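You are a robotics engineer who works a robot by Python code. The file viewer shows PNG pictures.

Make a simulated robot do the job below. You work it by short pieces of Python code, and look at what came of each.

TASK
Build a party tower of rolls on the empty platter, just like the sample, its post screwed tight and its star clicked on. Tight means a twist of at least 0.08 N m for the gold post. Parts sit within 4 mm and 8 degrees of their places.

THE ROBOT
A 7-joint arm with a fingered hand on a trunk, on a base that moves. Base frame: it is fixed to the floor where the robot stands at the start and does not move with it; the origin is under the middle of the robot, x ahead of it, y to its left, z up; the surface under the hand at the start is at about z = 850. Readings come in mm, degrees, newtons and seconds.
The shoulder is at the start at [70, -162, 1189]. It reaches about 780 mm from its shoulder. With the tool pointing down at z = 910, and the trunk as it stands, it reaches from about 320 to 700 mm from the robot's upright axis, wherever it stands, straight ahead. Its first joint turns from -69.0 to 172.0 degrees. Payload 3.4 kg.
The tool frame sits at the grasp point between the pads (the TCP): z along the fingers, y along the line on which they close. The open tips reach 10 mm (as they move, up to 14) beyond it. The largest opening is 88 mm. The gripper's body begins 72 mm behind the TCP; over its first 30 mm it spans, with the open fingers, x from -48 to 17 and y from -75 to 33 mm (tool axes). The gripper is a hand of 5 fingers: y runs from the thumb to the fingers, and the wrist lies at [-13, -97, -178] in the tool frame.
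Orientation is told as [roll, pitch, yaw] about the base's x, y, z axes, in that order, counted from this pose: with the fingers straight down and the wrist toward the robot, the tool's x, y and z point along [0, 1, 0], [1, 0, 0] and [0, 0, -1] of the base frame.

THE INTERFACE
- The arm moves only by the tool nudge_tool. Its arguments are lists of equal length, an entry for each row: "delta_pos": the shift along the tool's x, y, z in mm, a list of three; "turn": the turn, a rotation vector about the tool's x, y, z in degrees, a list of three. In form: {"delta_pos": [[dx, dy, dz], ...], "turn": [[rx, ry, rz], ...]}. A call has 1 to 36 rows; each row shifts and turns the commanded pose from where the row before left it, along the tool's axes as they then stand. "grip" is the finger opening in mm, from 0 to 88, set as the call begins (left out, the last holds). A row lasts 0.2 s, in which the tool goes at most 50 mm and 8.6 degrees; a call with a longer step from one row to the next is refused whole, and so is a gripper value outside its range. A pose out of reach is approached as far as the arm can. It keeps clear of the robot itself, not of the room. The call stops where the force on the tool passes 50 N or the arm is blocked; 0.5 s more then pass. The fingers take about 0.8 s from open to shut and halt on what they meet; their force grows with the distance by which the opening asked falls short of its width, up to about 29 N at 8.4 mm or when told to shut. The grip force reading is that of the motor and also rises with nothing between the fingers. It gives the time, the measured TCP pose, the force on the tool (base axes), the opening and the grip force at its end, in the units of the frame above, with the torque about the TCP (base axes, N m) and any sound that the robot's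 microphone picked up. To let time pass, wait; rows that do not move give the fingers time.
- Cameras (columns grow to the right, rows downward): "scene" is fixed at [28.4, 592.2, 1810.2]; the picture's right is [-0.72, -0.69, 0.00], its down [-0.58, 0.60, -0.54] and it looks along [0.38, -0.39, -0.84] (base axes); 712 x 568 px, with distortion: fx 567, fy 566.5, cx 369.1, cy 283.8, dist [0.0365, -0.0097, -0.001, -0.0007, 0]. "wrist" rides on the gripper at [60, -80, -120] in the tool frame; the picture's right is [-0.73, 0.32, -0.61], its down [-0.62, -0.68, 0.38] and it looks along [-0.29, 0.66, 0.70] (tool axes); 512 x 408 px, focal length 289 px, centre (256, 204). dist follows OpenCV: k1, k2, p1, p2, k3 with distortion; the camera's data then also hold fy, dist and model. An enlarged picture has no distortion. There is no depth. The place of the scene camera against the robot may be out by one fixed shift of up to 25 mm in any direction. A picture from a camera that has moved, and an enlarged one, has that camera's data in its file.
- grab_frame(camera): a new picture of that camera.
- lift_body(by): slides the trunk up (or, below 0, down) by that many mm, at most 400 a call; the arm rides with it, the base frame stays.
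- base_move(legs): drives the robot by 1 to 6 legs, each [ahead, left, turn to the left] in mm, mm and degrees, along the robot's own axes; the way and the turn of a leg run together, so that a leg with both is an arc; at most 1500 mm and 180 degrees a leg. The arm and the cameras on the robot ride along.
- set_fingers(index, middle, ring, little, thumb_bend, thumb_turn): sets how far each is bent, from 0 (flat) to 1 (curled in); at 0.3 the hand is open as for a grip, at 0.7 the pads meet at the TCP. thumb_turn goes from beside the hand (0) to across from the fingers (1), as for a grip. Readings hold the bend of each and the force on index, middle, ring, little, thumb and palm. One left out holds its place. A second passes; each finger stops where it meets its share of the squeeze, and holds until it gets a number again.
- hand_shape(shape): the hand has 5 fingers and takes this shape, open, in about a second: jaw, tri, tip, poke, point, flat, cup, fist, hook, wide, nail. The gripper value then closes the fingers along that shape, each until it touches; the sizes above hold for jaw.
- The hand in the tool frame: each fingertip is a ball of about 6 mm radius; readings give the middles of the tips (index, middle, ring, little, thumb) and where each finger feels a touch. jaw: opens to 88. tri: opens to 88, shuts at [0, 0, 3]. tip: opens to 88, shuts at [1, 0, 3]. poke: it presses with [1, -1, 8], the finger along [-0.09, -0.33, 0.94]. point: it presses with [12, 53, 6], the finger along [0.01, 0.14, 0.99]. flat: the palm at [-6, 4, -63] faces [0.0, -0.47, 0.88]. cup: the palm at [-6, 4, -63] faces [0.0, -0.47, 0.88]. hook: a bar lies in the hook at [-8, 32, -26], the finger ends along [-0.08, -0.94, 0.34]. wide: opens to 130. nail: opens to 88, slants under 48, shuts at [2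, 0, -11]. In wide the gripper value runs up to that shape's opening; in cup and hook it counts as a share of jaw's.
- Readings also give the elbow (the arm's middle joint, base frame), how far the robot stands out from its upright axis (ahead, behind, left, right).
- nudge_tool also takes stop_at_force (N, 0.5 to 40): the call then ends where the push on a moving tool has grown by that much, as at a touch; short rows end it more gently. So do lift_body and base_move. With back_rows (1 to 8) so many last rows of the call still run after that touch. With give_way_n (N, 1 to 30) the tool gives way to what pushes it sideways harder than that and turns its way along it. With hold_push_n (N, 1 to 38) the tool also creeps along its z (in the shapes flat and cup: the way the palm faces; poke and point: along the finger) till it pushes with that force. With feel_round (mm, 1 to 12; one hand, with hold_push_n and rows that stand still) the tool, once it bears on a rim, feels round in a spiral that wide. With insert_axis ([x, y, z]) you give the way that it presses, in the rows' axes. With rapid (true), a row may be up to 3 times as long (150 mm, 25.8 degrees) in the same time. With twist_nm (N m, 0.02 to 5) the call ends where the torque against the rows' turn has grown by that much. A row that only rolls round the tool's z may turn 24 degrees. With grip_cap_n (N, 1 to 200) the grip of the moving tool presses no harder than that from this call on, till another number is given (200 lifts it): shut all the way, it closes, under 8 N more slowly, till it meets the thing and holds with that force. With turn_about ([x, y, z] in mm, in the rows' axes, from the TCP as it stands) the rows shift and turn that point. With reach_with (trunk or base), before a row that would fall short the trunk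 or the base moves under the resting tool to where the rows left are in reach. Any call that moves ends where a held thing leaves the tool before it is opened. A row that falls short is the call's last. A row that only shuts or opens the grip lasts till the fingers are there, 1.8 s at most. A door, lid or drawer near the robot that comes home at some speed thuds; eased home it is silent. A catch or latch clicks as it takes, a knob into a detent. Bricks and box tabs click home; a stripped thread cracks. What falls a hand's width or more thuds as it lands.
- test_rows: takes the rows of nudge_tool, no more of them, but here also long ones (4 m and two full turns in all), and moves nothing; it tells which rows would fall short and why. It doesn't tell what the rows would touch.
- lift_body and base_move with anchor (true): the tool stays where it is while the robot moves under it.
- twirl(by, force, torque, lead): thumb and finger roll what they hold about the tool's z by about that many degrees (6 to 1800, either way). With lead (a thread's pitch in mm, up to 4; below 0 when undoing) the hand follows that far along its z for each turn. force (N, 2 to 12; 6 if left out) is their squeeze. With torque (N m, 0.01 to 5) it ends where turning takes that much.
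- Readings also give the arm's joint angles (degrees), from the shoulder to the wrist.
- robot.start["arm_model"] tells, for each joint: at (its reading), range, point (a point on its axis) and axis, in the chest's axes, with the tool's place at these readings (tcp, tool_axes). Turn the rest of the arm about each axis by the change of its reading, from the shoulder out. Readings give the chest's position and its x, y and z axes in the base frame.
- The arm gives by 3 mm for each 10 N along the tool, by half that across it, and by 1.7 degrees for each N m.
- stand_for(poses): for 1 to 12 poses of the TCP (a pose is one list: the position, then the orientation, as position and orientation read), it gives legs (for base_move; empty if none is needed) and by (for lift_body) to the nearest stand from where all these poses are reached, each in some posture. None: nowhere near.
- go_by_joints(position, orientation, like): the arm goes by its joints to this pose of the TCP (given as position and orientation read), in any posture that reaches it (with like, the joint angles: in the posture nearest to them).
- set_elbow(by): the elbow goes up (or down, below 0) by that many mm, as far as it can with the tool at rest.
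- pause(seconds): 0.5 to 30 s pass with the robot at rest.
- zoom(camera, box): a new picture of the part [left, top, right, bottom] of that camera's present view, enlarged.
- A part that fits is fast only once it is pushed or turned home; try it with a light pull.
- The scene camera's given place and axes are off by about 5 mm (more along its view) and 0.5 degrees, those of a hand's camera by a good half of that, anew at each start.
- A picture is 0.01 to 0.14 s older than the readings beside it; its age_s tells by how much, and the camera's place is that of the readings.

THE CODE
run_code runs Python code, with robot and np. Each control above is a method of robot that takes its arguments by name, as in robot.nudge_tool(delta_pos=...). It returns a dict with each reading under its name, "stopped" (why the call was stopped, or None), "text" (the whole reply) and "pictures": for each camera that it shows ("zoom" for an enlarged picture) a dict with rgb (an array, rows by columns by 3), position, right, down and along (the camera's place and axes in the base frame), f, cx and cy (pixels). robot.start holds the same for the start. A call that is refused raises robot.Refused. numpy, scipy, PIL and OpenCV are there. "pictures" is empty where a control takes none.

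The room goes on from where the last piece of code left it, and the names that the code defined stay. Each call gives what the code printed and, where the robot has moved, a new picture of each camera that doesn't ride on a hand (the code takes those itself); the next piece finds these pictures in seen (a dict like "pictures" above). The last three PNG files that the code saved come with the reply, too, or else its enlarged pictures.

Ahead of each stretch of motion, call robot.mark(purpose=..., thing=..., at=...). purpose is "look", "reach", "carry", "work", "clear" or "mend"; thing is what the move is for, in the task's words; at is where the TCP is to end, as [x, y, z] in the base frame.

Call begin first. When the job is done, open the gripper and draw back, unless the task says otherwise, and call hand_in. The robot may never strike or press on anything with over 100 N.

Request:
begin()

```text
The code runs in /workdir/runs/start0.
clock: 0.0
position: [434.5, -141.2, 1176.4]
orientation: [0.1, 0.0, 0.0]
contact_force: [-0.3, -0.3, -1.0]
torque: [-0.02, -0.02, -0.01]
finger_gap: 87.8
gripper_force: 0.1
shape: jaw
bend: [0.3, 0.3, 0.3, 0.3, 0.3, 0.97]
finger forces: [0.0, 0.0, 0.1, 0.0, 0.0, 0.0]
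fingertips: [[4.9, 48.6, 1.1], [-10.2, 50.2, 3.5], [-22.6, 50.5, 0.3], [-36.0, 48.5, -16.1], [-0.8, -49.7, 0.9]]
joint angles: [132.9, 52.5, -103.5, 125.5, 87.8, -80.8, 72.8]
elbow: [228.6, -390.2, 1330.1]
trunk travel left (down, up): [-675.0, 265.0]
robot x, y, heading: [-2.2, 0.7, -0.1]
stands out: [498.0, 261.0, 261.0, 458.0]
chest position: [0.2, -1.8, 1188.5]
chest axes: [[1.0, 0.0, -0.0005], [0.0, 1.0, 0.0017], [0.0005, -0.0017, 1.0]]
at 0 s; pictures: scene
```

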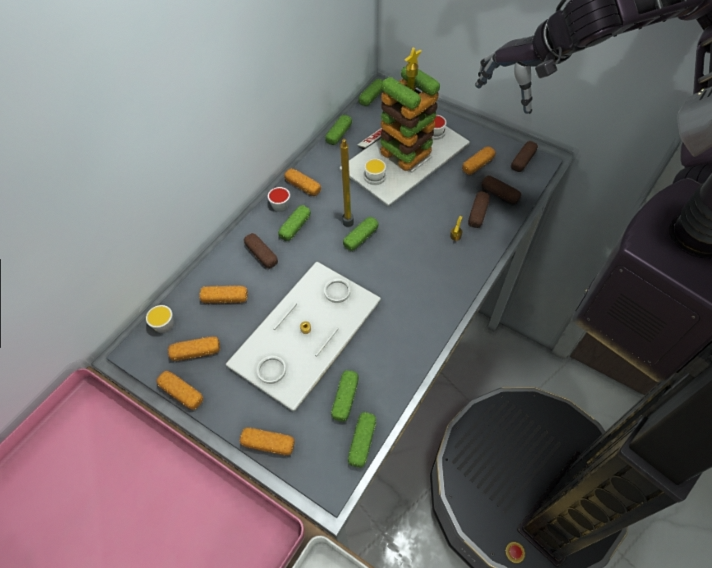

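```python
import numpy as np, cv2
from PIL import Image
print(robot.start.keys())
for k,v in robot.start.items():
    if k!='pictures': print(k, v)
p=robot.start['pictures']['scene']
print({k:v for k,v in p.items() if k!='rgb'})
def save(p,name):
    Image.fromarray(np.asarray(p['rgb']).astype(np.uint8)).save(name)
z1=robot.zoom(camera='scene',box=[335,35,485,215])['pictures']['zoom']
print({k:v for k,v in z1.items() if k!='rgb'}, z1['rgb'].shape)
save(z1,'z1.png')
z2=robot.zoom(camera='scene',box=[215,250,395,420])['pictures']['zoom']
save(z2,'z2.png')
w0=robot.grab_frame(camera='wrist')['pictures']['wrist']
save(w0,'w0.png')
print({k:v for k,v in w0.items() if k!='rgb'})
```

```text
dict_keys(['stopped', 'text', 'clock', 'position', 'orientation', 'contact_force', 'torque', 'finger_gap', 'gripper_force', 'shape', 'bend', 'finger forces', 'fingertips', 'joint angles', 'elbow', 'trunk travel left (down, up)', 'robot x, y, heading', 'stands out', 'chest position', 'chest axes', 'pictures', 'arm_model'])
stopped None
text clock: 0.0
position: [434.5, -141.2, 1176.4]
orientation: [0.1, 0.0, 0.0]
contact_force: [-0.3, -0.3, -1.0]
torque: [-0.02, -0.02, -0.01]
finger_gap: 87.8
gripper_force: 0.1
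shape: jaw
bend: [0.3, 0.3, 0.3, 0.3, 0.3, 0.97]
finger forces: [0.0, 0.0, 0.1, 0.0, 0.0, 0.0]
fingertips: [[4.9, 48.6, 1.1], [-10.2, 50.2, 3.5], [-22.6, 50.5, 0.3], [-36.0, 48.5, -16.1], [-0.8, -49.7, 0.9]]
joint angles: [132.9, 52.5, -103.5, 125.5, 87.8, -80.8, 72.8]
elbow: [228.6, -390.2, 1330.1]
trunk travel left (down, up): [-675.0, 265.0]
robot x, y, heading: [-2.2, 0.7, -0.1]
stands out: [498.0, 261.0, 261.0, 458.0]
chest position: [0.2, -1.8, 1188.5]
chest axes: [[1.0, 0.0, -0.0005], [0.0, 1.0, 0.0017], [0.0005, -0.0017, 1.0]]
clock 0.0
position [434.5, -141.2, 1176.4]
orientation [0.1, 0.0, 0.0]
contact_force [-0.3, -0.3, -1.0]
torque [-0.02, -0.02, -0.01]
finger_gap 87.8
gripper_force 0.1
shape jaw
bend [0.3, 0.3, 0.3, 0.3, 0.3, 0.97]
finger forces [0.0, 0.0, 0.1, 0.0, 0.0, 0.0]
fingertips [[4.9, 48.6, 1.1], [-10.2, 50.2, 3.5], [-22.6, 50.5, 0.3], [-36.0, 48.5, -16.1], [-0.8, -49.7, 0.9]]
joint angles [132.9, 52.5, -103.5, 125.5, 87.8, -80.8, 72.8]
elbow [228.6, -390.2, 1330.1]
trunk travel left (down, up) [-675.0, 265.0]
robot x, y, heading [-2.2, 0.7, -0.1]
stands out [498.0, 261.0, 261.0, 458.0]
chest position [0.2, -1.8, 1188.5]
chest axes [[1.0, 0.0, -0.0005], [0.0, 1.0, 0.0017], [0.0005, -0.0017, 1.0]]
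arm_model {'at': [132.92, 52.49, -103.49, 125.53, 87.82, -80.81, 72.76], 'range': [[-66.0, 170.0], [-23.0, 147.0], [-147.0, 147.0], [2.0, 144.0], [-164.0, 164.0], [-81.0, 81.0], [-172.0, 172.0]], 'point': [[69.4, -93.1, 0.2], [69.4, -159.6, 0.3], [110.7, -233.1, 38.9], [227.8, -387.6, 139.0], [277.6, -317.4, 158.4], [336.2, -150.0, 166.6], [369.3, -150.1, 122.6]], 'axis': [[0.0, -1.0, 0.0017], [0.6814, -0.0013, -0.7319], [0.4457, -0.7925, 0.4162], [-0.5272, 0.1435, 0.8376], [0.3299, 0.9429, 0.0461], [0.7625, -0.2949, 0.5758], [0.6021, -0.0023, -0.7984]], 'slides': [False, False, False, False, False, False, False], 'tcp': [433.1, -137.9, -11.3], 'tool_axes': [[0.0002, 1.0, -0.0027], [1.0, -0.0002, 0.0003], [0.0003, -0.0027, -1.0]]}
{'position': array([  28.4,  592.2, 1810.2]), 'right': array([-0.719, -0.695,  0.   ]), 'down': array([-0.5836,  0.6037, -0.5431]), 'along': array([ 0.3775, -0.3905, -0.8397]), 'f': 567.0, 'cx': 369.1, 'cy': 283.8, 'fy': 566.5, 'dist': array([ 0.0365, -0.0097, -0.001 , -0.0007,  0.    ]), 'model': 'radial', 'age_s': 0.124}
{'position': array([  28.4,  592.2, 1810.2]), 'right': array([-0.719, -0.695,  0.   ]), 'down': array([-0.5836,  0.6037, -0.5431]), 'along': array([ 0.3775, -0.3905, -0.8397]), 'f': 1815.1, 'cx': 225.3, 'cy': 790.8, 'age_s': 0.124} (571, 712, 3)
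{'position': array([ 354.8,  -83.7, 1296.2]), 'right': array([ 0.3225, -0.7264,  0.607 ]), 'down': array([-0.682 , -0.623 , -0.3831]), 'along': array([ 0.6564, -0.2904, -0.6964]), 'f': 289.1, 'cx': 256.0, 'cy': 204.0, 'age_s': 0.099}
at 0 s; pictures: z1.png, z2.png, w0.png
```

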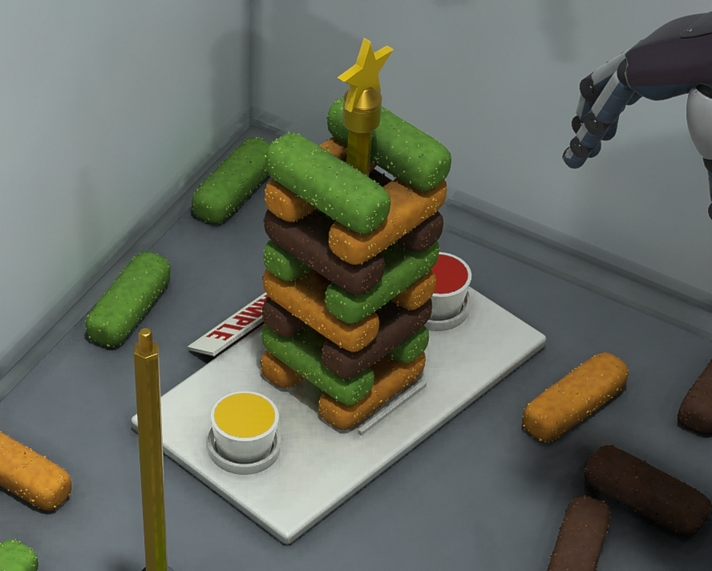

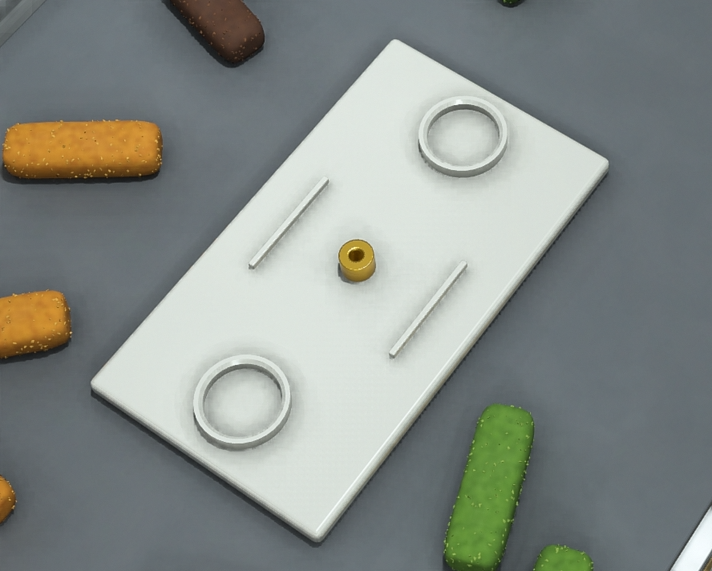

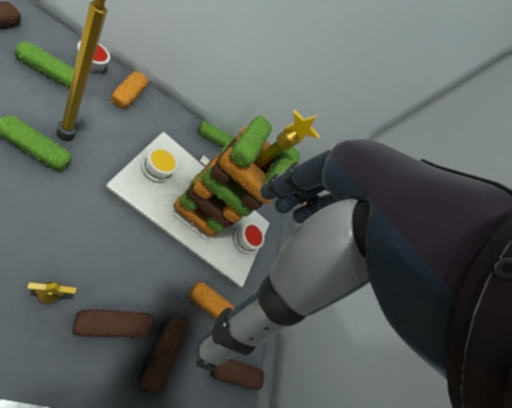

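```python
Z={}
def zm(name,box,cam='scene'):
    z=robot.zoom(camera=cam,box=box)['pictures']['zoom']
    Z[name]=z
    save(z,name+'.png')
    print(name,z['rgb'].shape,z['f'],z['cx'],z['cy'])
    return z
zm('s_low',[360,100,460,180])
zm('s_top',[365,40,465,120])
zm('post',[290,130,410,235])
```

```text
s_low (571, 712, 3) 4046.2 64.8 1308.4
s_top (571, 712, 3) 4056.2 28.6 1735.2
post (571, 712, 3) 3092.0 459.7 836.6
at 0 s; pictures: s_low.png, s_top.png, post.png
```

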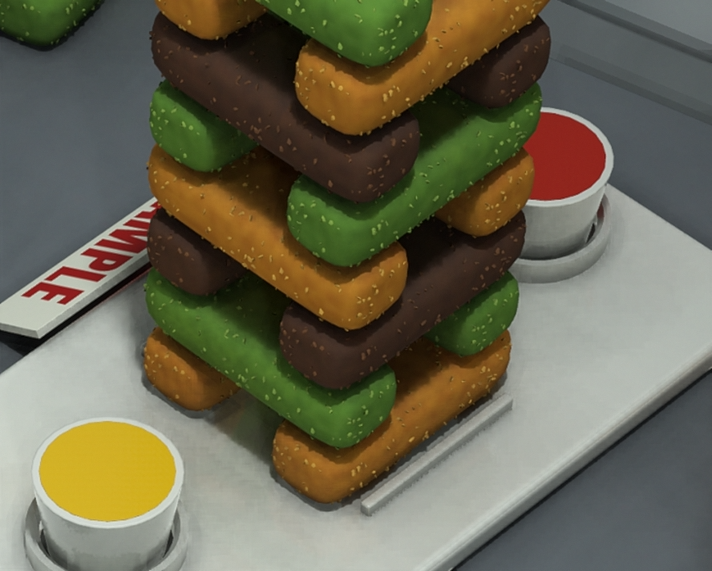

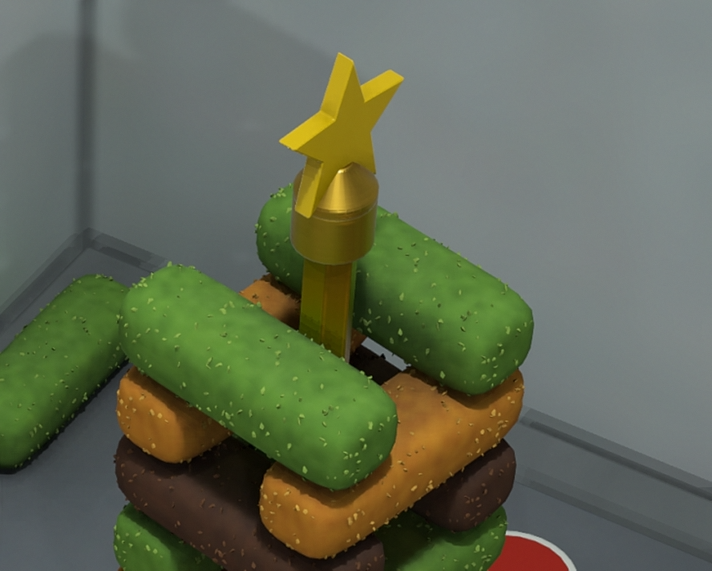

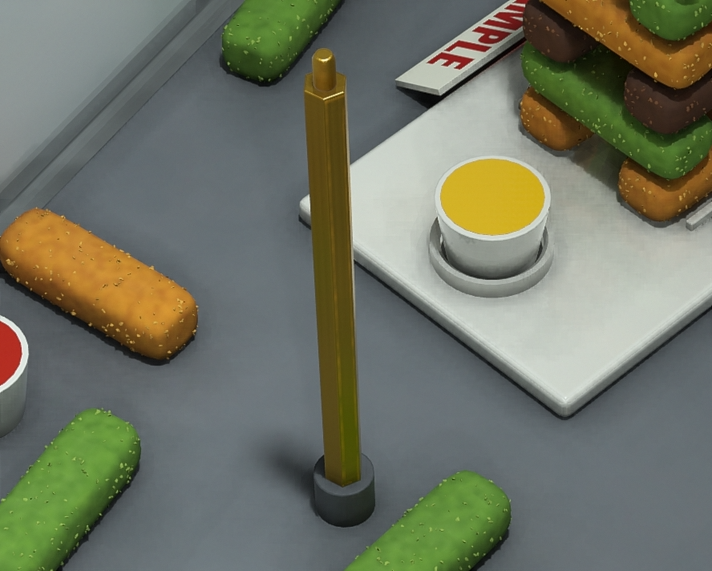

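```python
zm('star',[425,195,500,255])
zm('w_star',[0,240,130,344],'wrist')
zm('w_sample',[140,95,340,255],'wrist')
```

```text
star (571, 712, 3) 5398.0 -531.9 844.5
w_star (408, 512, 3) 1134.1 1004.3 -141.2
w_sample (408, 512, 3) 737.1 296.8 277.9
at 0 s; pictures: star.png, w_star.png, w_sample.png
```

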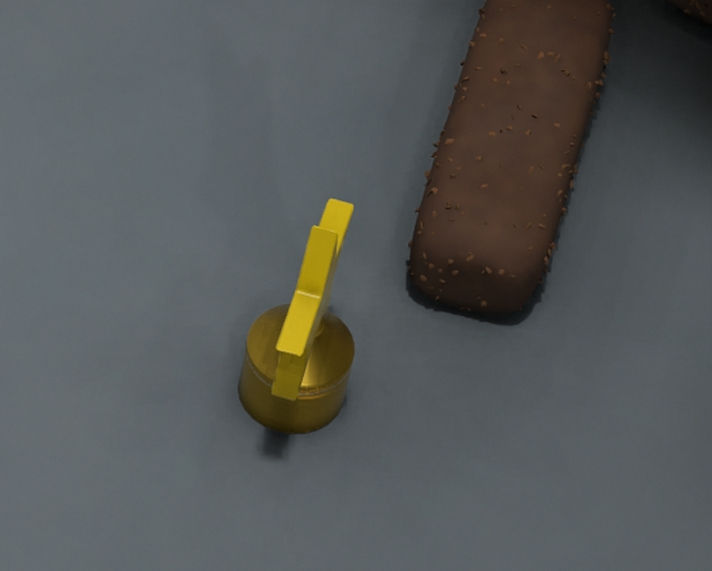

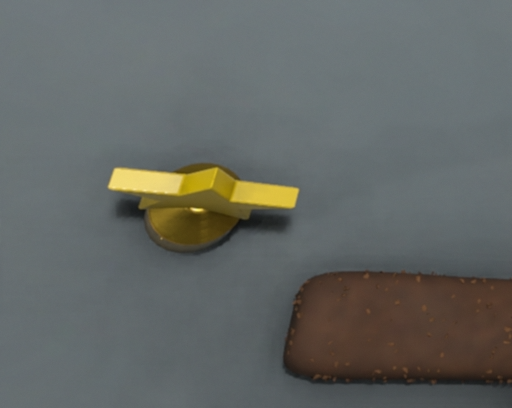

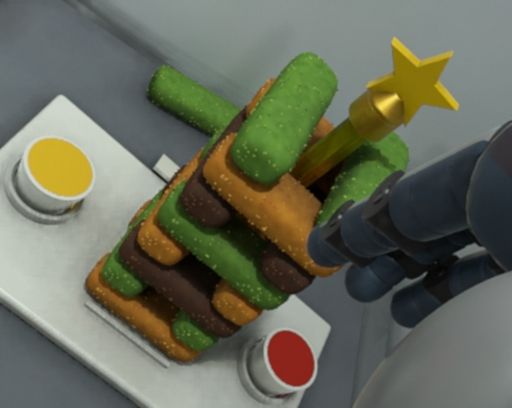

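```python
def cam_R(p):
    R=np.array([p['right'],p['down'],p['along']],float)
    U,_,Vt=np.linalg.svd(R); return U@Vt
def ray(p,u,v):
    if 'dist' in p and p['dist'] is not None:
        K=np.array([[p['f'],0,p['cx']],[0,p.get('fy',p['f']),p['cy']],[0,0,1]])
        xy=cv2.undistortPoints(np.array([[[u,v]]],float),K,np.array(p['dist']))[0,0]
    else: xy=np.array([(u-p['cx'])/p['f'],(v-p['cy'])/p['f']])
    d=cam_R(p).T@np.array([xy[0],xy[1],1.]); return np.array(p['position'],float),d/np.linalg.norm(d)
def onz(p,u,v,z):
    o,d=ray(p,u,v); return o+d*(z-o[2])/d[2]
def proj(p,P):
    P=np.atleast_2d(np.array(P,float)); c=(P-p['position'])@cam_R(p).T
    x=c[:,0]/c[:,2]; y=c[:,1]/c[:,2]
    if 'dist' in p and p['dist'] is not None:
        k1,k2,p1,p2,k3=p['dist']; r2=x*x+y*y; s=1+k1*r2+k2*r2*r2+k3*r2**3
        x,y=x*s+2*p1*x*y+p2*(r2+2*x*x), y*s+p1*(r2+2*y*y)+2*p2*x*y
    return np.stack([p['f']*x+p['cx'],p.get('fy',p['f'])*y+p['cy']],1)
def tri(obs):
    A=np.zeros((3,3));b=np.zeros(3);rs=[]
    for p,u,v in obs:
        o,d=ray(p,u,v);M=np.eye(3)-np.outer(d,d);A+=M;b+=M@o;rs.append((o,M))
    X=np.linalg.solve(A,b); return X,[round(float(np.linalg.norm(M@(X-o))),2) for o,M in rs]
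np.set_printoptions(precision=1,suppress=True)
Z['z1']=z1;Z['z2']=z2
print('star top',tri([(Z['s_top'],345,55),(Z['w_sample'],453,53)]))
print('yellow',tri([(Z['post'],492,195),(Z['w_sample'],59,167)]))
print('red',tri([(Z['s_low'],551,155),(Z['w_sample'],291,358)]))
print('star top loose',tri([(Z['star'],324,229),(Z['w_star'],216,179)]))
print('corner',tri([(Z['post'],302,203),(Z['w_sample'],62,96)]))
print('corner',tri([(Z['post'],566,407),(w0,107,185)]))
print('rail',tri([(Z['s_low'],367,503),(Z['w_sample'],87,304)]),tri([(Z['s_low'],509,399),(Z['w_sample'],168,362)]))
sc0=robot.start['pictures']['scene']
# tiles for a sharp mosaic
tiles=[]
for l in range(80,600,100):
    for t in range(40,540,80):
        c=onz(sc0,l+50,t+40,860)
        if 200<c[0]<900 and -520<c[1]<650:
            tiles.append(robot.zoom(camera='scene',box=[l-10,t-8,l+110,t+88])['pictures']['zoom'])
print(len(tiles))
def ortho(tl,z,x0,x1,y0,y1,s):
    # picture: up = +x, left = +y
    H=int((x1-x0)*s);W=int((y1-y0)*s)
    yy,xx=np.meshgrid(y1-(np.arange(W))/s,x1-(np.arange(H))/s)
    P=np.stack([xx.ravel(),yy.ravel(),np.full(xx.size,z)],1)
    out=np.zeros((H,W,3),np.uint8);best=np.full((H,W),-1e9)
    for t in tl:
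        uv=proj(t,P).reshape(H,W,2).astype(np.float32);h,w=t['rgb'].shape[:2]
        m=np.minimum(np.minimum(uv[...,0],w-1-uv[...,0]),np.minimum(uv[...,1],h-1-uv[...,1]))
        im=cv2.remap(np.asarray(t['rgb']).astype(np.uint8),uv[...,0],uv[...,1],cv2.INTER_LINEAR)
        k=(m>best)&(m>=0);out[k]=im[k];best[k]=m[k]
    return out
def grid(im,x0,x1,y0,y1,s,step=50):
    im=im.copy()
    for x in range(int(np.ceil(x0/step)*step),int(x1),step):
        r=int(round((x1-x)*s));cv2.line(im,(0,r),(im.shape[1],r),(0,255,255),1);cv2.putText(im,str(x),(2,r-2),0,0.4,(255,255,0),1)
    for y in range(int(np.ceil(y0/step)*step),int(y1),step):
        c=int(round((y1-y)*s));cv2.line(im,(c,0),(c,im.shape[0]),(0,255,255),1);cv2.putText(im,str(y),(c+2,12),0,0.4,(255,255,0),1)
    return im
o=ortho(tiles,862,230,830,-480,620,1.3)
Image.fromarray(grid(o,230,830,-480,620,1.3,100)).save('ortho.png')
```

```text
star top (array([ 634.8, -157.2, 1155.1]), [6.2, 6.2])
yellow (array([651.7, -65.2, 903.3]), [9.01, 9.01])
red (array([ 636.8, -258. ,  918. ]), [10.62, 10.62])
star top loose (array([423.9, -73.7, 899.2]), [8.71, 8.71])
corner (array([729.6, -32. , 869.3]), [9.63, 9.63])
corner (array([579.2, -29.4, 861.4]), [10.57, 10.57])
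rail (array([ 604.1, -133.9,  871.1]), [9.38, 9.38]) (array([ 601.7, -198.6,  874.7]), [11.27, 11.27])
20
at 0 s; pictures: ortho.png
```

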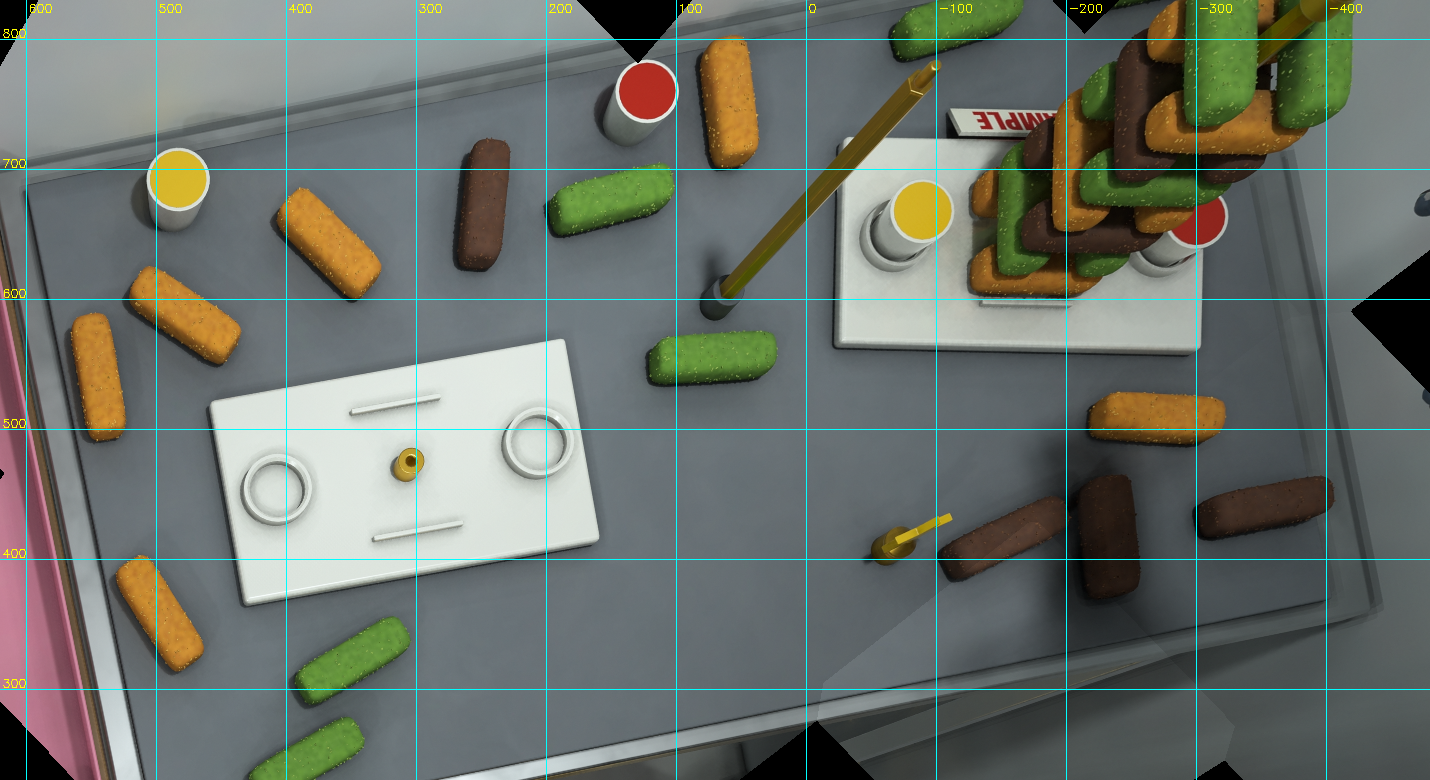

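```python
from scipy.spatial.transform import Rotation as Rot
R0=np.array([[0,1,0],[1,0,0],[0,0,-1]],float).T
def Rof(o): return Rot.from_euler('xyz',o,degrees=True).as_matrix()@R0
def oof(R): return Rot.from_matrix(R@R0.T).as_euler('xyz',degrees=True)
st=robot.start
def tipsW(s): return np.array(s['position'])+np.array(s['fingertips'])@Rof(s['orientation']).T
T=tipsW(st);print(T)
def mark_pts(p,P,name,r=None,scale=1):
    im=np.asarray(p['rgb']).astype(np.uint8).copy()
    if scale!=1: im=cv2.resize(im,None,fx=scale,fy=scale,interpolation=cv2.INTER_CUBIC)
    for X,uv in zip(np.atleast_2d(P),proj(p,P)):
        uv=(uv+0.5)*scale-0.5
        d=(X-p['position'])@p['along']
        rr=3 if r is None else int(r*p['f']/d*scale)
        cv2.circle(im,(int(round(uv[0])),int(round(uv[1]))),rr,(255,0,255),1)
    Image.fromarray(im).save(name)
h=zm('hand',[460,45,560,125]);mark_pts(h,T,'hand.png',6);print(proj(h,T))
hw=zm('hand_w',[170,150,400,390],'wrist');mark_pts(hw,T,'hand_w.png',6,2);print(proj(hw,T))
o=ortho(tiles,862,180,930,-480,620,1.3)
Image.fromarray(grid(o,180,930,-480,620,1.3,100)).save('ortho.png')
```

```text
[[ 483.1 -136.3 1175.3]
 [ 484.7 -151.4 1172.9]
 [ 485.  -163.8 1176.1]
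 [ 483.  -177.2 1192.4]
 [ 384.8 -142.  1175.5]]
hand (571, 712, 3) 4059.6 -646.4 1699.1
[[ 89.8 220.3]
 [121.5 197.4]
 [153.9 162.7]
 [205.5  83.5]
 [434.4 395. ]]
hand_w (408, 512, 3) 491.4 206.7 91.8
[[223.3  69.3]
 [248.5  93.9]
 [276.3 110. ]
 [330.7 120.1]
 [120.2 344.7]]
at 0 s; pictures: hand.png, hand_w.png, ortho.png
```

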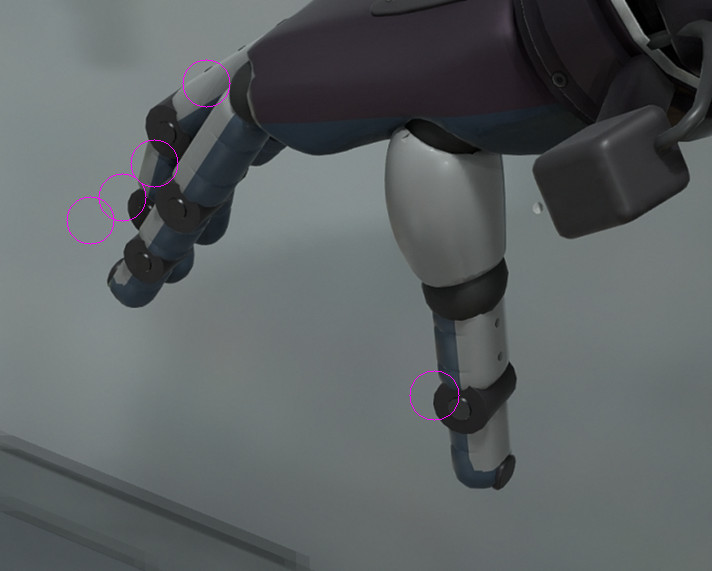

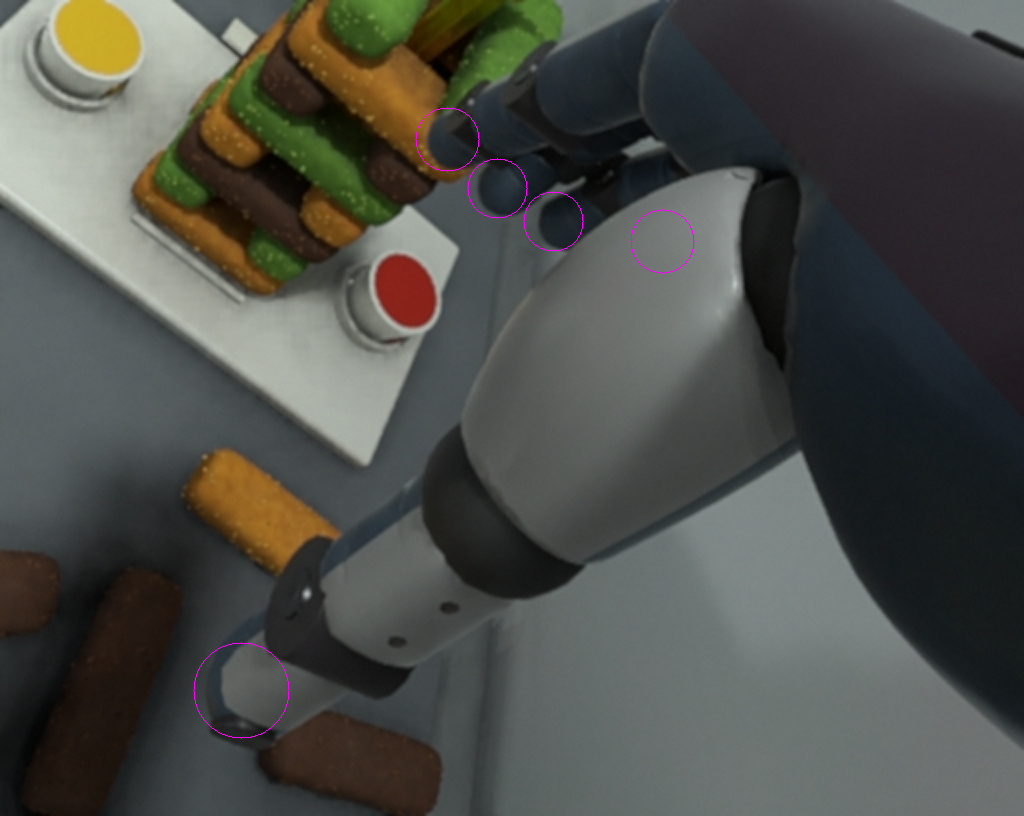

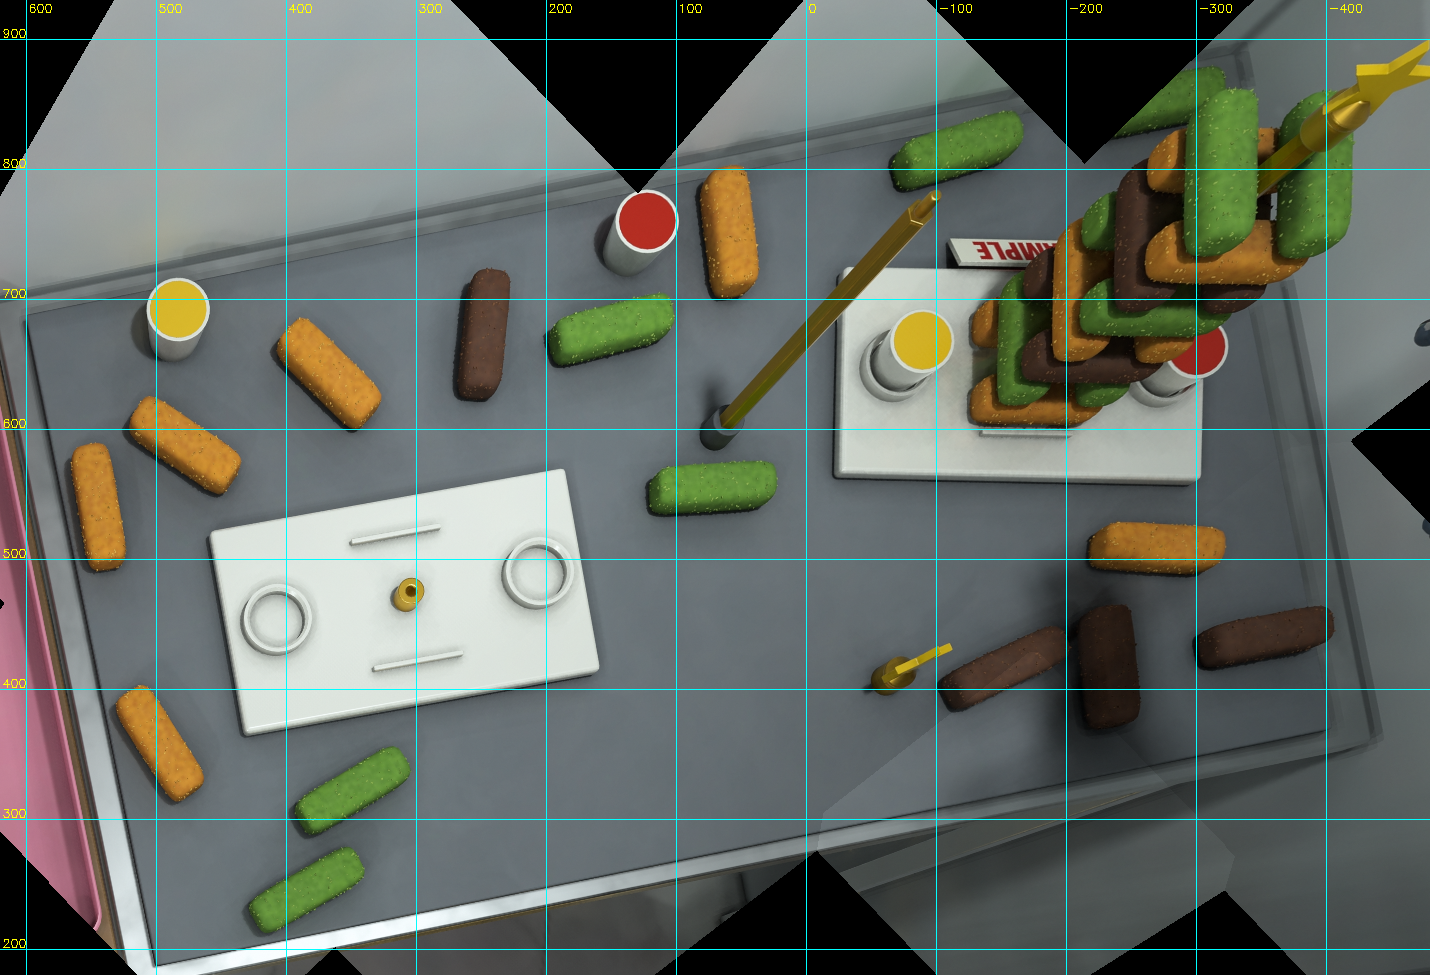

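```python
def big(p,name,s=2):
    Image.fromarray(cv2.resize(np.asarray(p['rgb']).astype(np.uint8),None,fx=s,fy=s,interpolation=cv2.INTER_CUBIC)).save(name)
a=zm('w_post',[0,0,190,152],'wrist');big(a,'w_post.png')
a=zm('w_plat',[100,125,290,290],'wrist');big(a,'w_plat.png')
a=robot.zoom(camera='scene',box=[356,0,712,400])['pictures']['zoom'];Z['right']=a
im=np.asarray(a['rgb']).astype(float)/255
Image.fromarray(cv2.resize((im**0.6*255).astype(np.uint8),None,fx=1.6,fy=1.6,interpolation=cv2.INTER_CUBIC)).save('right.png')
```

```text
w_post (408, 512, 3) 775.9 687.2 547.6
w_plat (408, 512, 3) 714.8 406.8 195.3
at 0 s; pictures: w_post.png, w_plat.png, right.png
```

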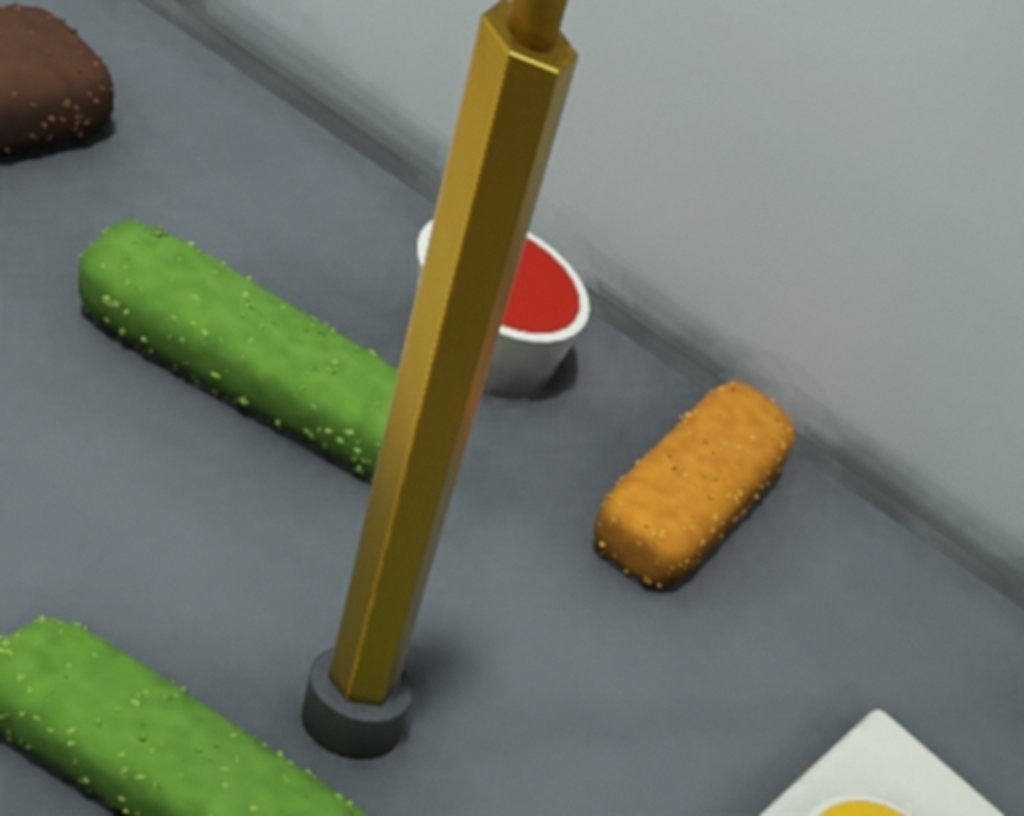

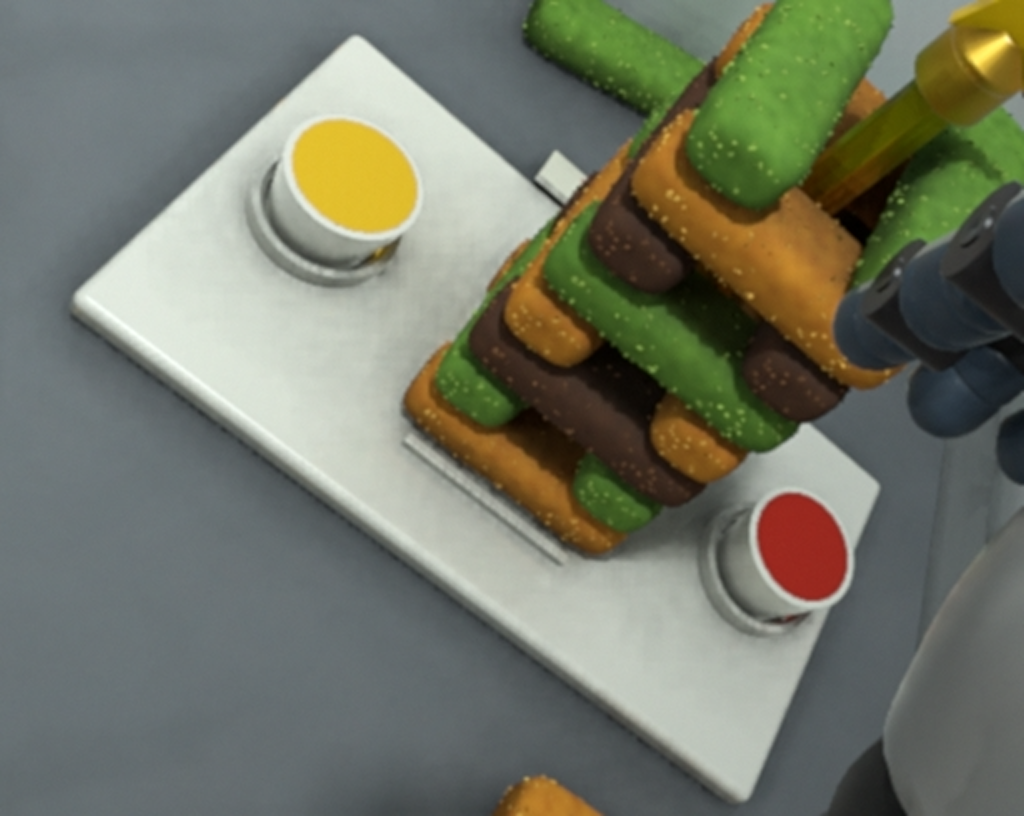

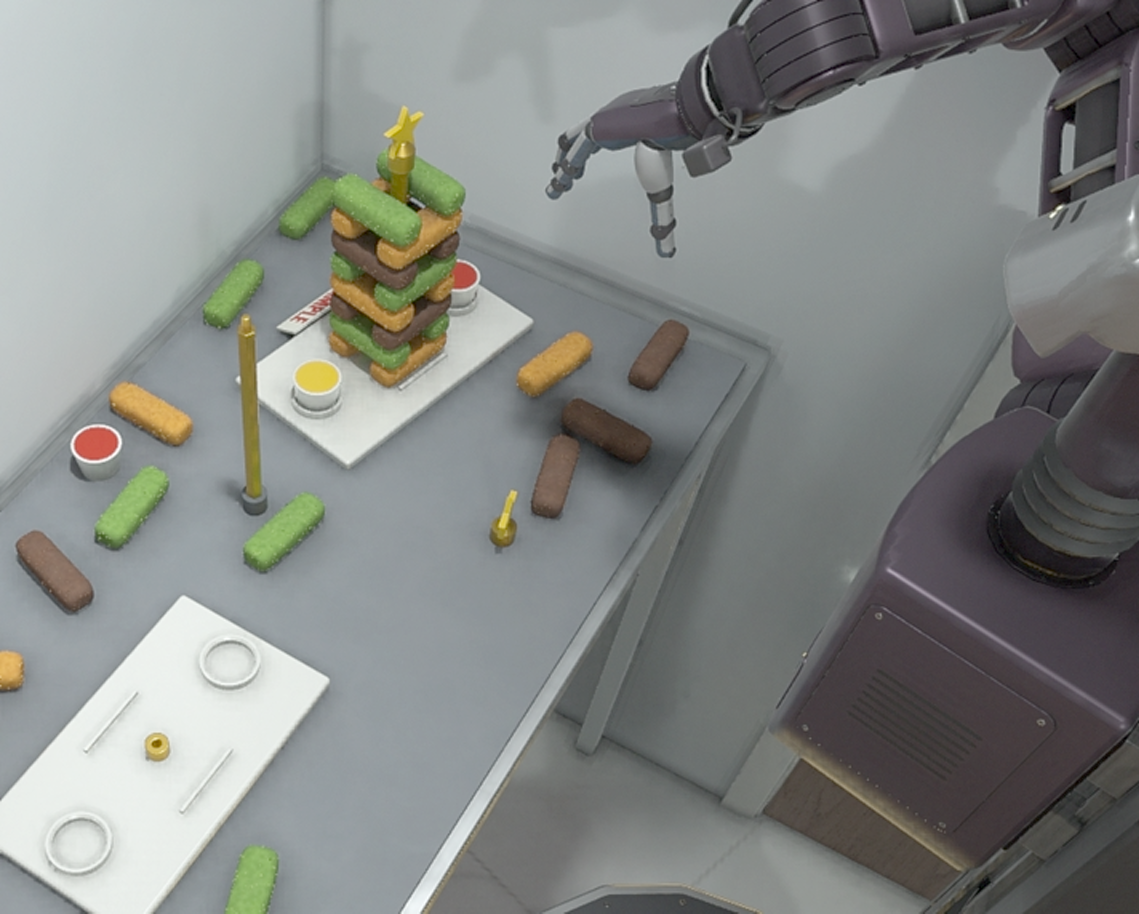

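```python
from scipy.optimize import least_squares
def h2(u,v): return ((u+0.5)/2-0.5,(v+0.5)/2-0.5)
# attach tool pose to wrist pictures
def tagw(p,s):
    p['toolR']=Rof(s['orientation']);p['toolP']=np.array(s['position'],float);return p
for k in ['w_star','w_sample','hand_w','w_post','w_plat']: tagw(Z[k],st)
tagw(w0,st)
CAL=np.zeros(12)
def cc(p,c=None):
    c=CAL if c is None else c
    q=dict(p);R=cam_R(p)
    if 'toolR' in p:
        q['position']=np.array(p['position'])+p['toolR']@c[6:9]
        R=R@Rot.from_rotvec(p['toolR']@np.radians(c[9:12])).as_matrix().T
    else:
        q['position']=np.array(p['position'])+c[0:3]
        R=R@Rot.from_rotvec(np.radians(c[3:6])).as_matrix().T
    q['right'],q['down'],q['along']=R
    return q
PTS={
 'startop':[(Z['s_top'],345,55),(Z['w_sample'],452.5,53)],
 'starL':[(Z['s_top'],285,143),(Z['w_sample'],393,39)],
 'starR':[(Z['s_top'],397,74),(Z['w_sample'],457,109)],
 'yel':[(Z['post'],492.5,196),(Z['w_plat'],*h2(355,175))],
 'red':[(Z['s_low'],549,154),(Z['w_plat'],*h2(802,546))],
 'lstar':[(Z['star'],324,229),(Z['w_star'],216,179)],
 'lstarL':[(Z['star'],290,352),(Z['w_star'],112,179)],
 'lstarR':[(Z['star'],341,201),(Z['w_star'],297,198)],
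 'cFL':[(Z['post'],302,203),(Z['w_plat'],*h2(357,38))],
 'cNL':[(Z['post'],566,405),(Z['w_plat'],*h2(78,298))],
 'cNR':[(Z['z1'],544,338),(Z['w_plat'],*h2(741,795))],
 'r1':[(Z['s_low'],367,503),(Z['w_plat'],*h2(410,438))],
 'r2':[(Z['s_low'],509,399),(Z['w_plat'],*h2(567,556))],
 'posttop':[(Z['post'],325,86),(Z['w_post'],*h2(531,35))],
 'stand':[(Z['post'],344,475),(Z['w_post'],*h2(360,680))],
}
KNOWN=[(Z['hand'],133,284,T[0],1.0),(Z['hand'],477,465,T[4],1.5),(Z['hand_w'],*h2(456,140),T[0],0.7),(Z['hand_w'],*h2(503,190),T[1],0.7),(Z['hand_w'],*h2(560,222),T[2],0.7)]
EXTRA=[]
def ba(verbose=True):
    global CAL,X3
    names=list(PTS)
    X0=np.array([tri([(cc(p),u,v) for p,u,v in PTS[n]])[0] for n in names])
    def res(x):
        c=x[:12];X=x[12:].reshape(-1,3);r=[]
        cache={}
        def C(p):
            if id(p) not in cache: cache[id(p)]=cc(p,c)
            return cache[id(p)]
        for n,P in zip(names,X):
            for p,u,v in PTS[n]:
                q=C(p);d=np.linalg.norm(P-q['position'])
                r+=list((proj(q,P)[0]-[u,v])*d/q['f']/0.5)
        for p,u,v,P,s in KNOWN:
            q=C(p);d=np.linalg.norm(P-q['position'])
            r+=list((proj(q,P)[0]-[u,v])*d/q['f']/s)
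        D=dict(zip(names,X))
        for f in EXTRA: r+=list(np.atleast_1d(f(D)))
        r+=list(c[:3]/13)+list(c[3:6]/0.35)+list(c[6:9]/2)+list(c[9:12]/0.2)
        return np.array(r)
    s=least_squares(res,np.r_[CAL,X0.ravel()],loss='soft_l1')
    CAL=s.x[:12];X3=dict(zip(names,s.x[12:].reshape(-1,3)))
    cov=np.linalg.inv(s.jac.T@s.jac)
    if verbose:
        print('cal',np.round(CAL,2).tolist());print('sd',np.round(np.sqrt(np.diag(cov))[:12],2).tolist(),'cost',s.cost)
        for n in names: print(n,X3[n],tri([(cc(p),u,v) for p,u,v in PTS[n]])[1])
EXTRA.append(lambda D:[(D['cFL'][2]-D['cNL'][2])/0.7,(D['cNR'][2]-D['cNL'][2])/0.7,(D['yel'][2]-D['red'][2])/0.5,*((D['posttop']-D['stand'])[:2]/1.0)])
ba()
```

```text
cal [12.63, -12.95, 6.51, 0.2, -0.04, 0.52, 1.63, -0.75, -0.07, 0.09, -0.05, 0.04]
sd [5.86, 7.84, 7.24, 0.17, 0.18, 0.24, 0.98, 1.33, 1.2, 0.17, 0.17, 0.19] cost 10.235426678379484
startop [ 658.1 -165.3 1148.7] [0.09, 0.09]
starL [ 658.6 -143.3 1132.7] [0.23, 0.23]
starR [ 658.  -187.8 1131.8] [0.12, 0.12]
yel [660.  -65.1 907. ] [0.28, 0.28]
red [ 656.3 -267.1  907.1] [0.21, 0.21]
lstar [427.5 -70.5 918.5] [0.3, 0.3]
lstarL [417.9 -50.2 903.3] [0.07, 0.07]
lstarR [436.6 -90.3 903. ] [0.2, 0.2]
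cFL [739.  -31.7 870.7] [0.18, 0.18]
cNL [584.3 -29.  870.6] [0.22, 0.22]
cNR [ 581.2 -301.2  870.5] [0.15, 0.15]
r1 [ 611.5 -132.8  877.6] [0.15, 0.15]
r2 [ 611.2 -200.   876.8] [0.83, 0.83]
posttop [ 614.9   63.8 1084.8] [0.29, 0.29]
stand [615.4  64.1 882. ] [0.49, 0.49]
at 0 s; pictures: none, as the robot has not moved
```

```python
from scipy.spatial import ConvexHull
def sph(n=60):
    i=np.arange(n)+0.5;ph=np.arccos(1-2*i/n);th=np.pi*(1+5**.5)*i
    return np.stack([np.cos(th)*np.sin(ph),np.sin(th)*np.sin(ph),np.cos(ph)],1)
SG=np.array([[a,b,c] for a in(-1,1) for b in(-1,1) for c in(-1,1)],float)
def Rz(a): return Rot.from_euler('z',a,degrees=True).as_matrix()
def rollpts(c,yaw,dims,n=120):
    L,W,H,r=dims
    k=SG*[L/2-r,W/2-r,H/2-r]
    P=(k[:,None,:]+r*sph(n)[None]).reshape(-1,3)
    return P@Rz(yaw).T+c
def outline(p,P):
    uv=proj(p,P);return uv[ConvexHull(uv).vertices]
def colmask(im,col):
    im=cv2.GaussianBlur(np.asarray(im).astype(np.float32),(0,0),1.2);r,g,b=im[...,0],im[...,1],im[...,2];s=r+g+b+1e-3
    if col=='o': m=((r-b)/s>0.16)&(g/r>0.42)&(r>g*1.15)
    if col=='g': m=((g-b)/s>0.11)&(g>r*1.08)
    if col=='b': m=((r-b)/s>0.03)&(r>g*1.1)&((r-b)/s<0.3)
    return cv2.morphologyEx(m.astype(np.uint8),cv2.MORPH_OPEN,np.ones((5,5),np.uint8))
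ROLLS={'o1':('o',302,181),'o2':('o',223,295),'o3':('o',193,349),'o4':('o',180,390),'o5':('o',267,441),'o6':('o',479,160),
'g1':('g',371,91),'g2':('g',338,129),'g3':('g',295,222),'g4':('g',360,233),'g5':('g',345,395),'g6':('g',362,438),
'b1':('b',261,250),'b2':('b',524,155),'b3':('b',501,189),'b4':('b',479,209)}
RZ={};CT={}
for n,(col,u,v) in ROLLS.items():
    z=robot.zoom(camera='scene',box=[u-50,v-40,u+50,v+40])['pictures']['zoom'];RZ[n]=z
    m=colmask(z['rgb'],col);k,lab=cv2.connectedComponents(m);l=lab[285,356]
    cs,_=cv2.findContours((lab==l).astype(np.uint8),cv2.RETR_EXTERNAL,cv2.CHAIN_APPROX_NONE)
    CT[n]=max(cs,key=len)[:,0,:].astype(float)[::4]
def sdist(poly,pts):
    a=poly;b=np.roll(poly,-1,0);e=b-a;nn=np.stack([e[:,1],-e[:,0]],1);nn/=np.linalg.norm(nn,axis=1)[:,None]+1e-9
    return ((pts[:,None,:]-a[None])*nn[None]).sum(2).max(1)
TZ=861.
def fitroll(n,dims=None,tz=None):
    tz=TZ if tz is None else tz
    q=cc(RZ[n]);ct=CT[n]
    W=np.array([onz(q,u,v,tz+12) for u,v in ct]);c=W.mean(0);w,vv=np.linalg.eigh(np.cov(W[:,:2].T));y0=np.degrees(np.arctan2(vv[1,1],vv[0,1]))
    sc=np.linalg.norm(c-q['position'])/q['f']
    def res(x):
        d=dims if dims is not None else [x[3],x[4],25,9]
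        return sdist(outline(q,rollpts([x[0],x[1],tz+d[2]/2],x[2],d)),ct)*sc
    s=least_squares(res,[c[0],c[1],y0]+([] if dims is not None else [92,30]),loss='cauchy',f_scale=0.5,diff_step=None)
    return s.x,np.sqrt(np.mean(s.fun**2))
ims=[]
for n in ROLLS:
    x,e=fitroll(n);print(n,x,round(e,2))
    im=np.asarray(RZ[n]['rgb']).astype(np.uint8).copy()
    cv2.polylines(im,[CT[n].astype(np.int32)],True,(0,255,255),1)
    cv2.polylines(im,[outline(cc(RZ[n]),rollpts([x[0],x[1],TZ+12.5],x[2],[x[3],x[4],25,9])).astype(np.int32)],True,(255,0,255),2)
    cv2.putText(im,n,(10,40),0,1.5,(255,255,255),2)
    ims.append(cv2.resize(im,None,fx=.5,fy=.5,interpolation=cv2.INTER_AREA))
Image.fromarray(np.vstack([np.hstack(ims[i:i+4]) for i in range(0,16,4)])).save('rolls.png')
print(robot.test_rows(delta_pos=[[400,0,0],[0,0,200]],turn=[[0,0,0],[0,0,0]]))
print(robot.stand_for(poses=[[850,-280,880,0,0,10],[480,300,880,0,0,10]]))
```

```text
o1 [ 764.6   60.  -172.7   90.2   31. ] 0.42
o2 [ 654.4  364.8 -134.3   90.    31. ] 0.32
o3 [599.  474.4  56.2  90.   30.9] 0.33
o4 [ 551.   540.  -169.8   90.7   30.5] 0.39
o5 [ 370.8  491.6 -146.9   89.8   30.7] 0.3
o6 [ 525.5 -267.    87.2   90.    30.9] 0.44
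g1 [ 823.7 -303.3 -157.4  137.4   53.3] 12.39
g2 [ 828.2 -112.9  107.5   90.4   30.7] 0.44
g3 [689.9 149.6 104.9  90.2  30.8] 0.43
g4 [569.4  71.3  94.1  90.4  30.9] 0.4
g5 [335.5 343.8 121.4  90.5  30.5] 0.36
g6 [259.4 378.1 120.3  90.1  30.5] 0.32
b1 [685.1 246.6 174.7  90.4  30.4] 0.39
b2 [ 458.5 -349.9  101.4   90.2   30.1] 0.45
b3 [ 434.8 -231.9 -173.9   89.8   30.7] 0.37
b4 [ 433.7 -153.4  116.    91.1   30.2] 0.46
{'stopped': None, 'text': "would fall short: row 1, 2 (row 1: the arm would meet the robot's body; short by 34.0 mm and 0.0 degrees; no clear posture reaches the last pose from here; it does with the base 71.0 mm ahead and 71.0 to the left; it does with the tool turned by [11.0, 11.0, 0.0] degrees about the base axes; with reach_with the robot looks for a place from which the rows are in reach)\nfingertips at the last pose, as now bent (base frame): [[483.0, 264.0, 975.0], [484.0, 250.0, 974.0], [484.0, 236.0, 977.0], [482.0, 223.0, 993.0], [384.0, 259.0, 976.0]]", 'would fall short': "row 1, 2 (row 1: the arm would meet the robot's body; short by 34.0 mm and 0.0 degrees; no clear posture reaches the last pose from here; it does with the base 71.0 mm ahead and 71.0 to the left; it does with the tool turned by [11.0, 11.0, 0.0] degrees about the base axes; with reach_with the robot looks for a place from which the rows are in reach)", 'fingertips at the last pose, as now bent (base frame)': [[483.0, 264.0, 975.0], [484.0, 250.0, 974.0], [484.0, 236.0, 977.0], [482.0, 223.0, 993.0], [384.0, 259.0, 976.0]], 'pictures': {}}
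{'stopped': None, 'text': 'legs: [[225.0, 0.0, 0.0], [0.0, 0.0, 30.0]]\nby: 0.0', 'legs': [[225.0, 0.0, 0.0], [0.0, 0.0, 30.0]], 'by': 0.0, 'pictures': {}}
at 0 s; pictures: scene, rolls.png
```

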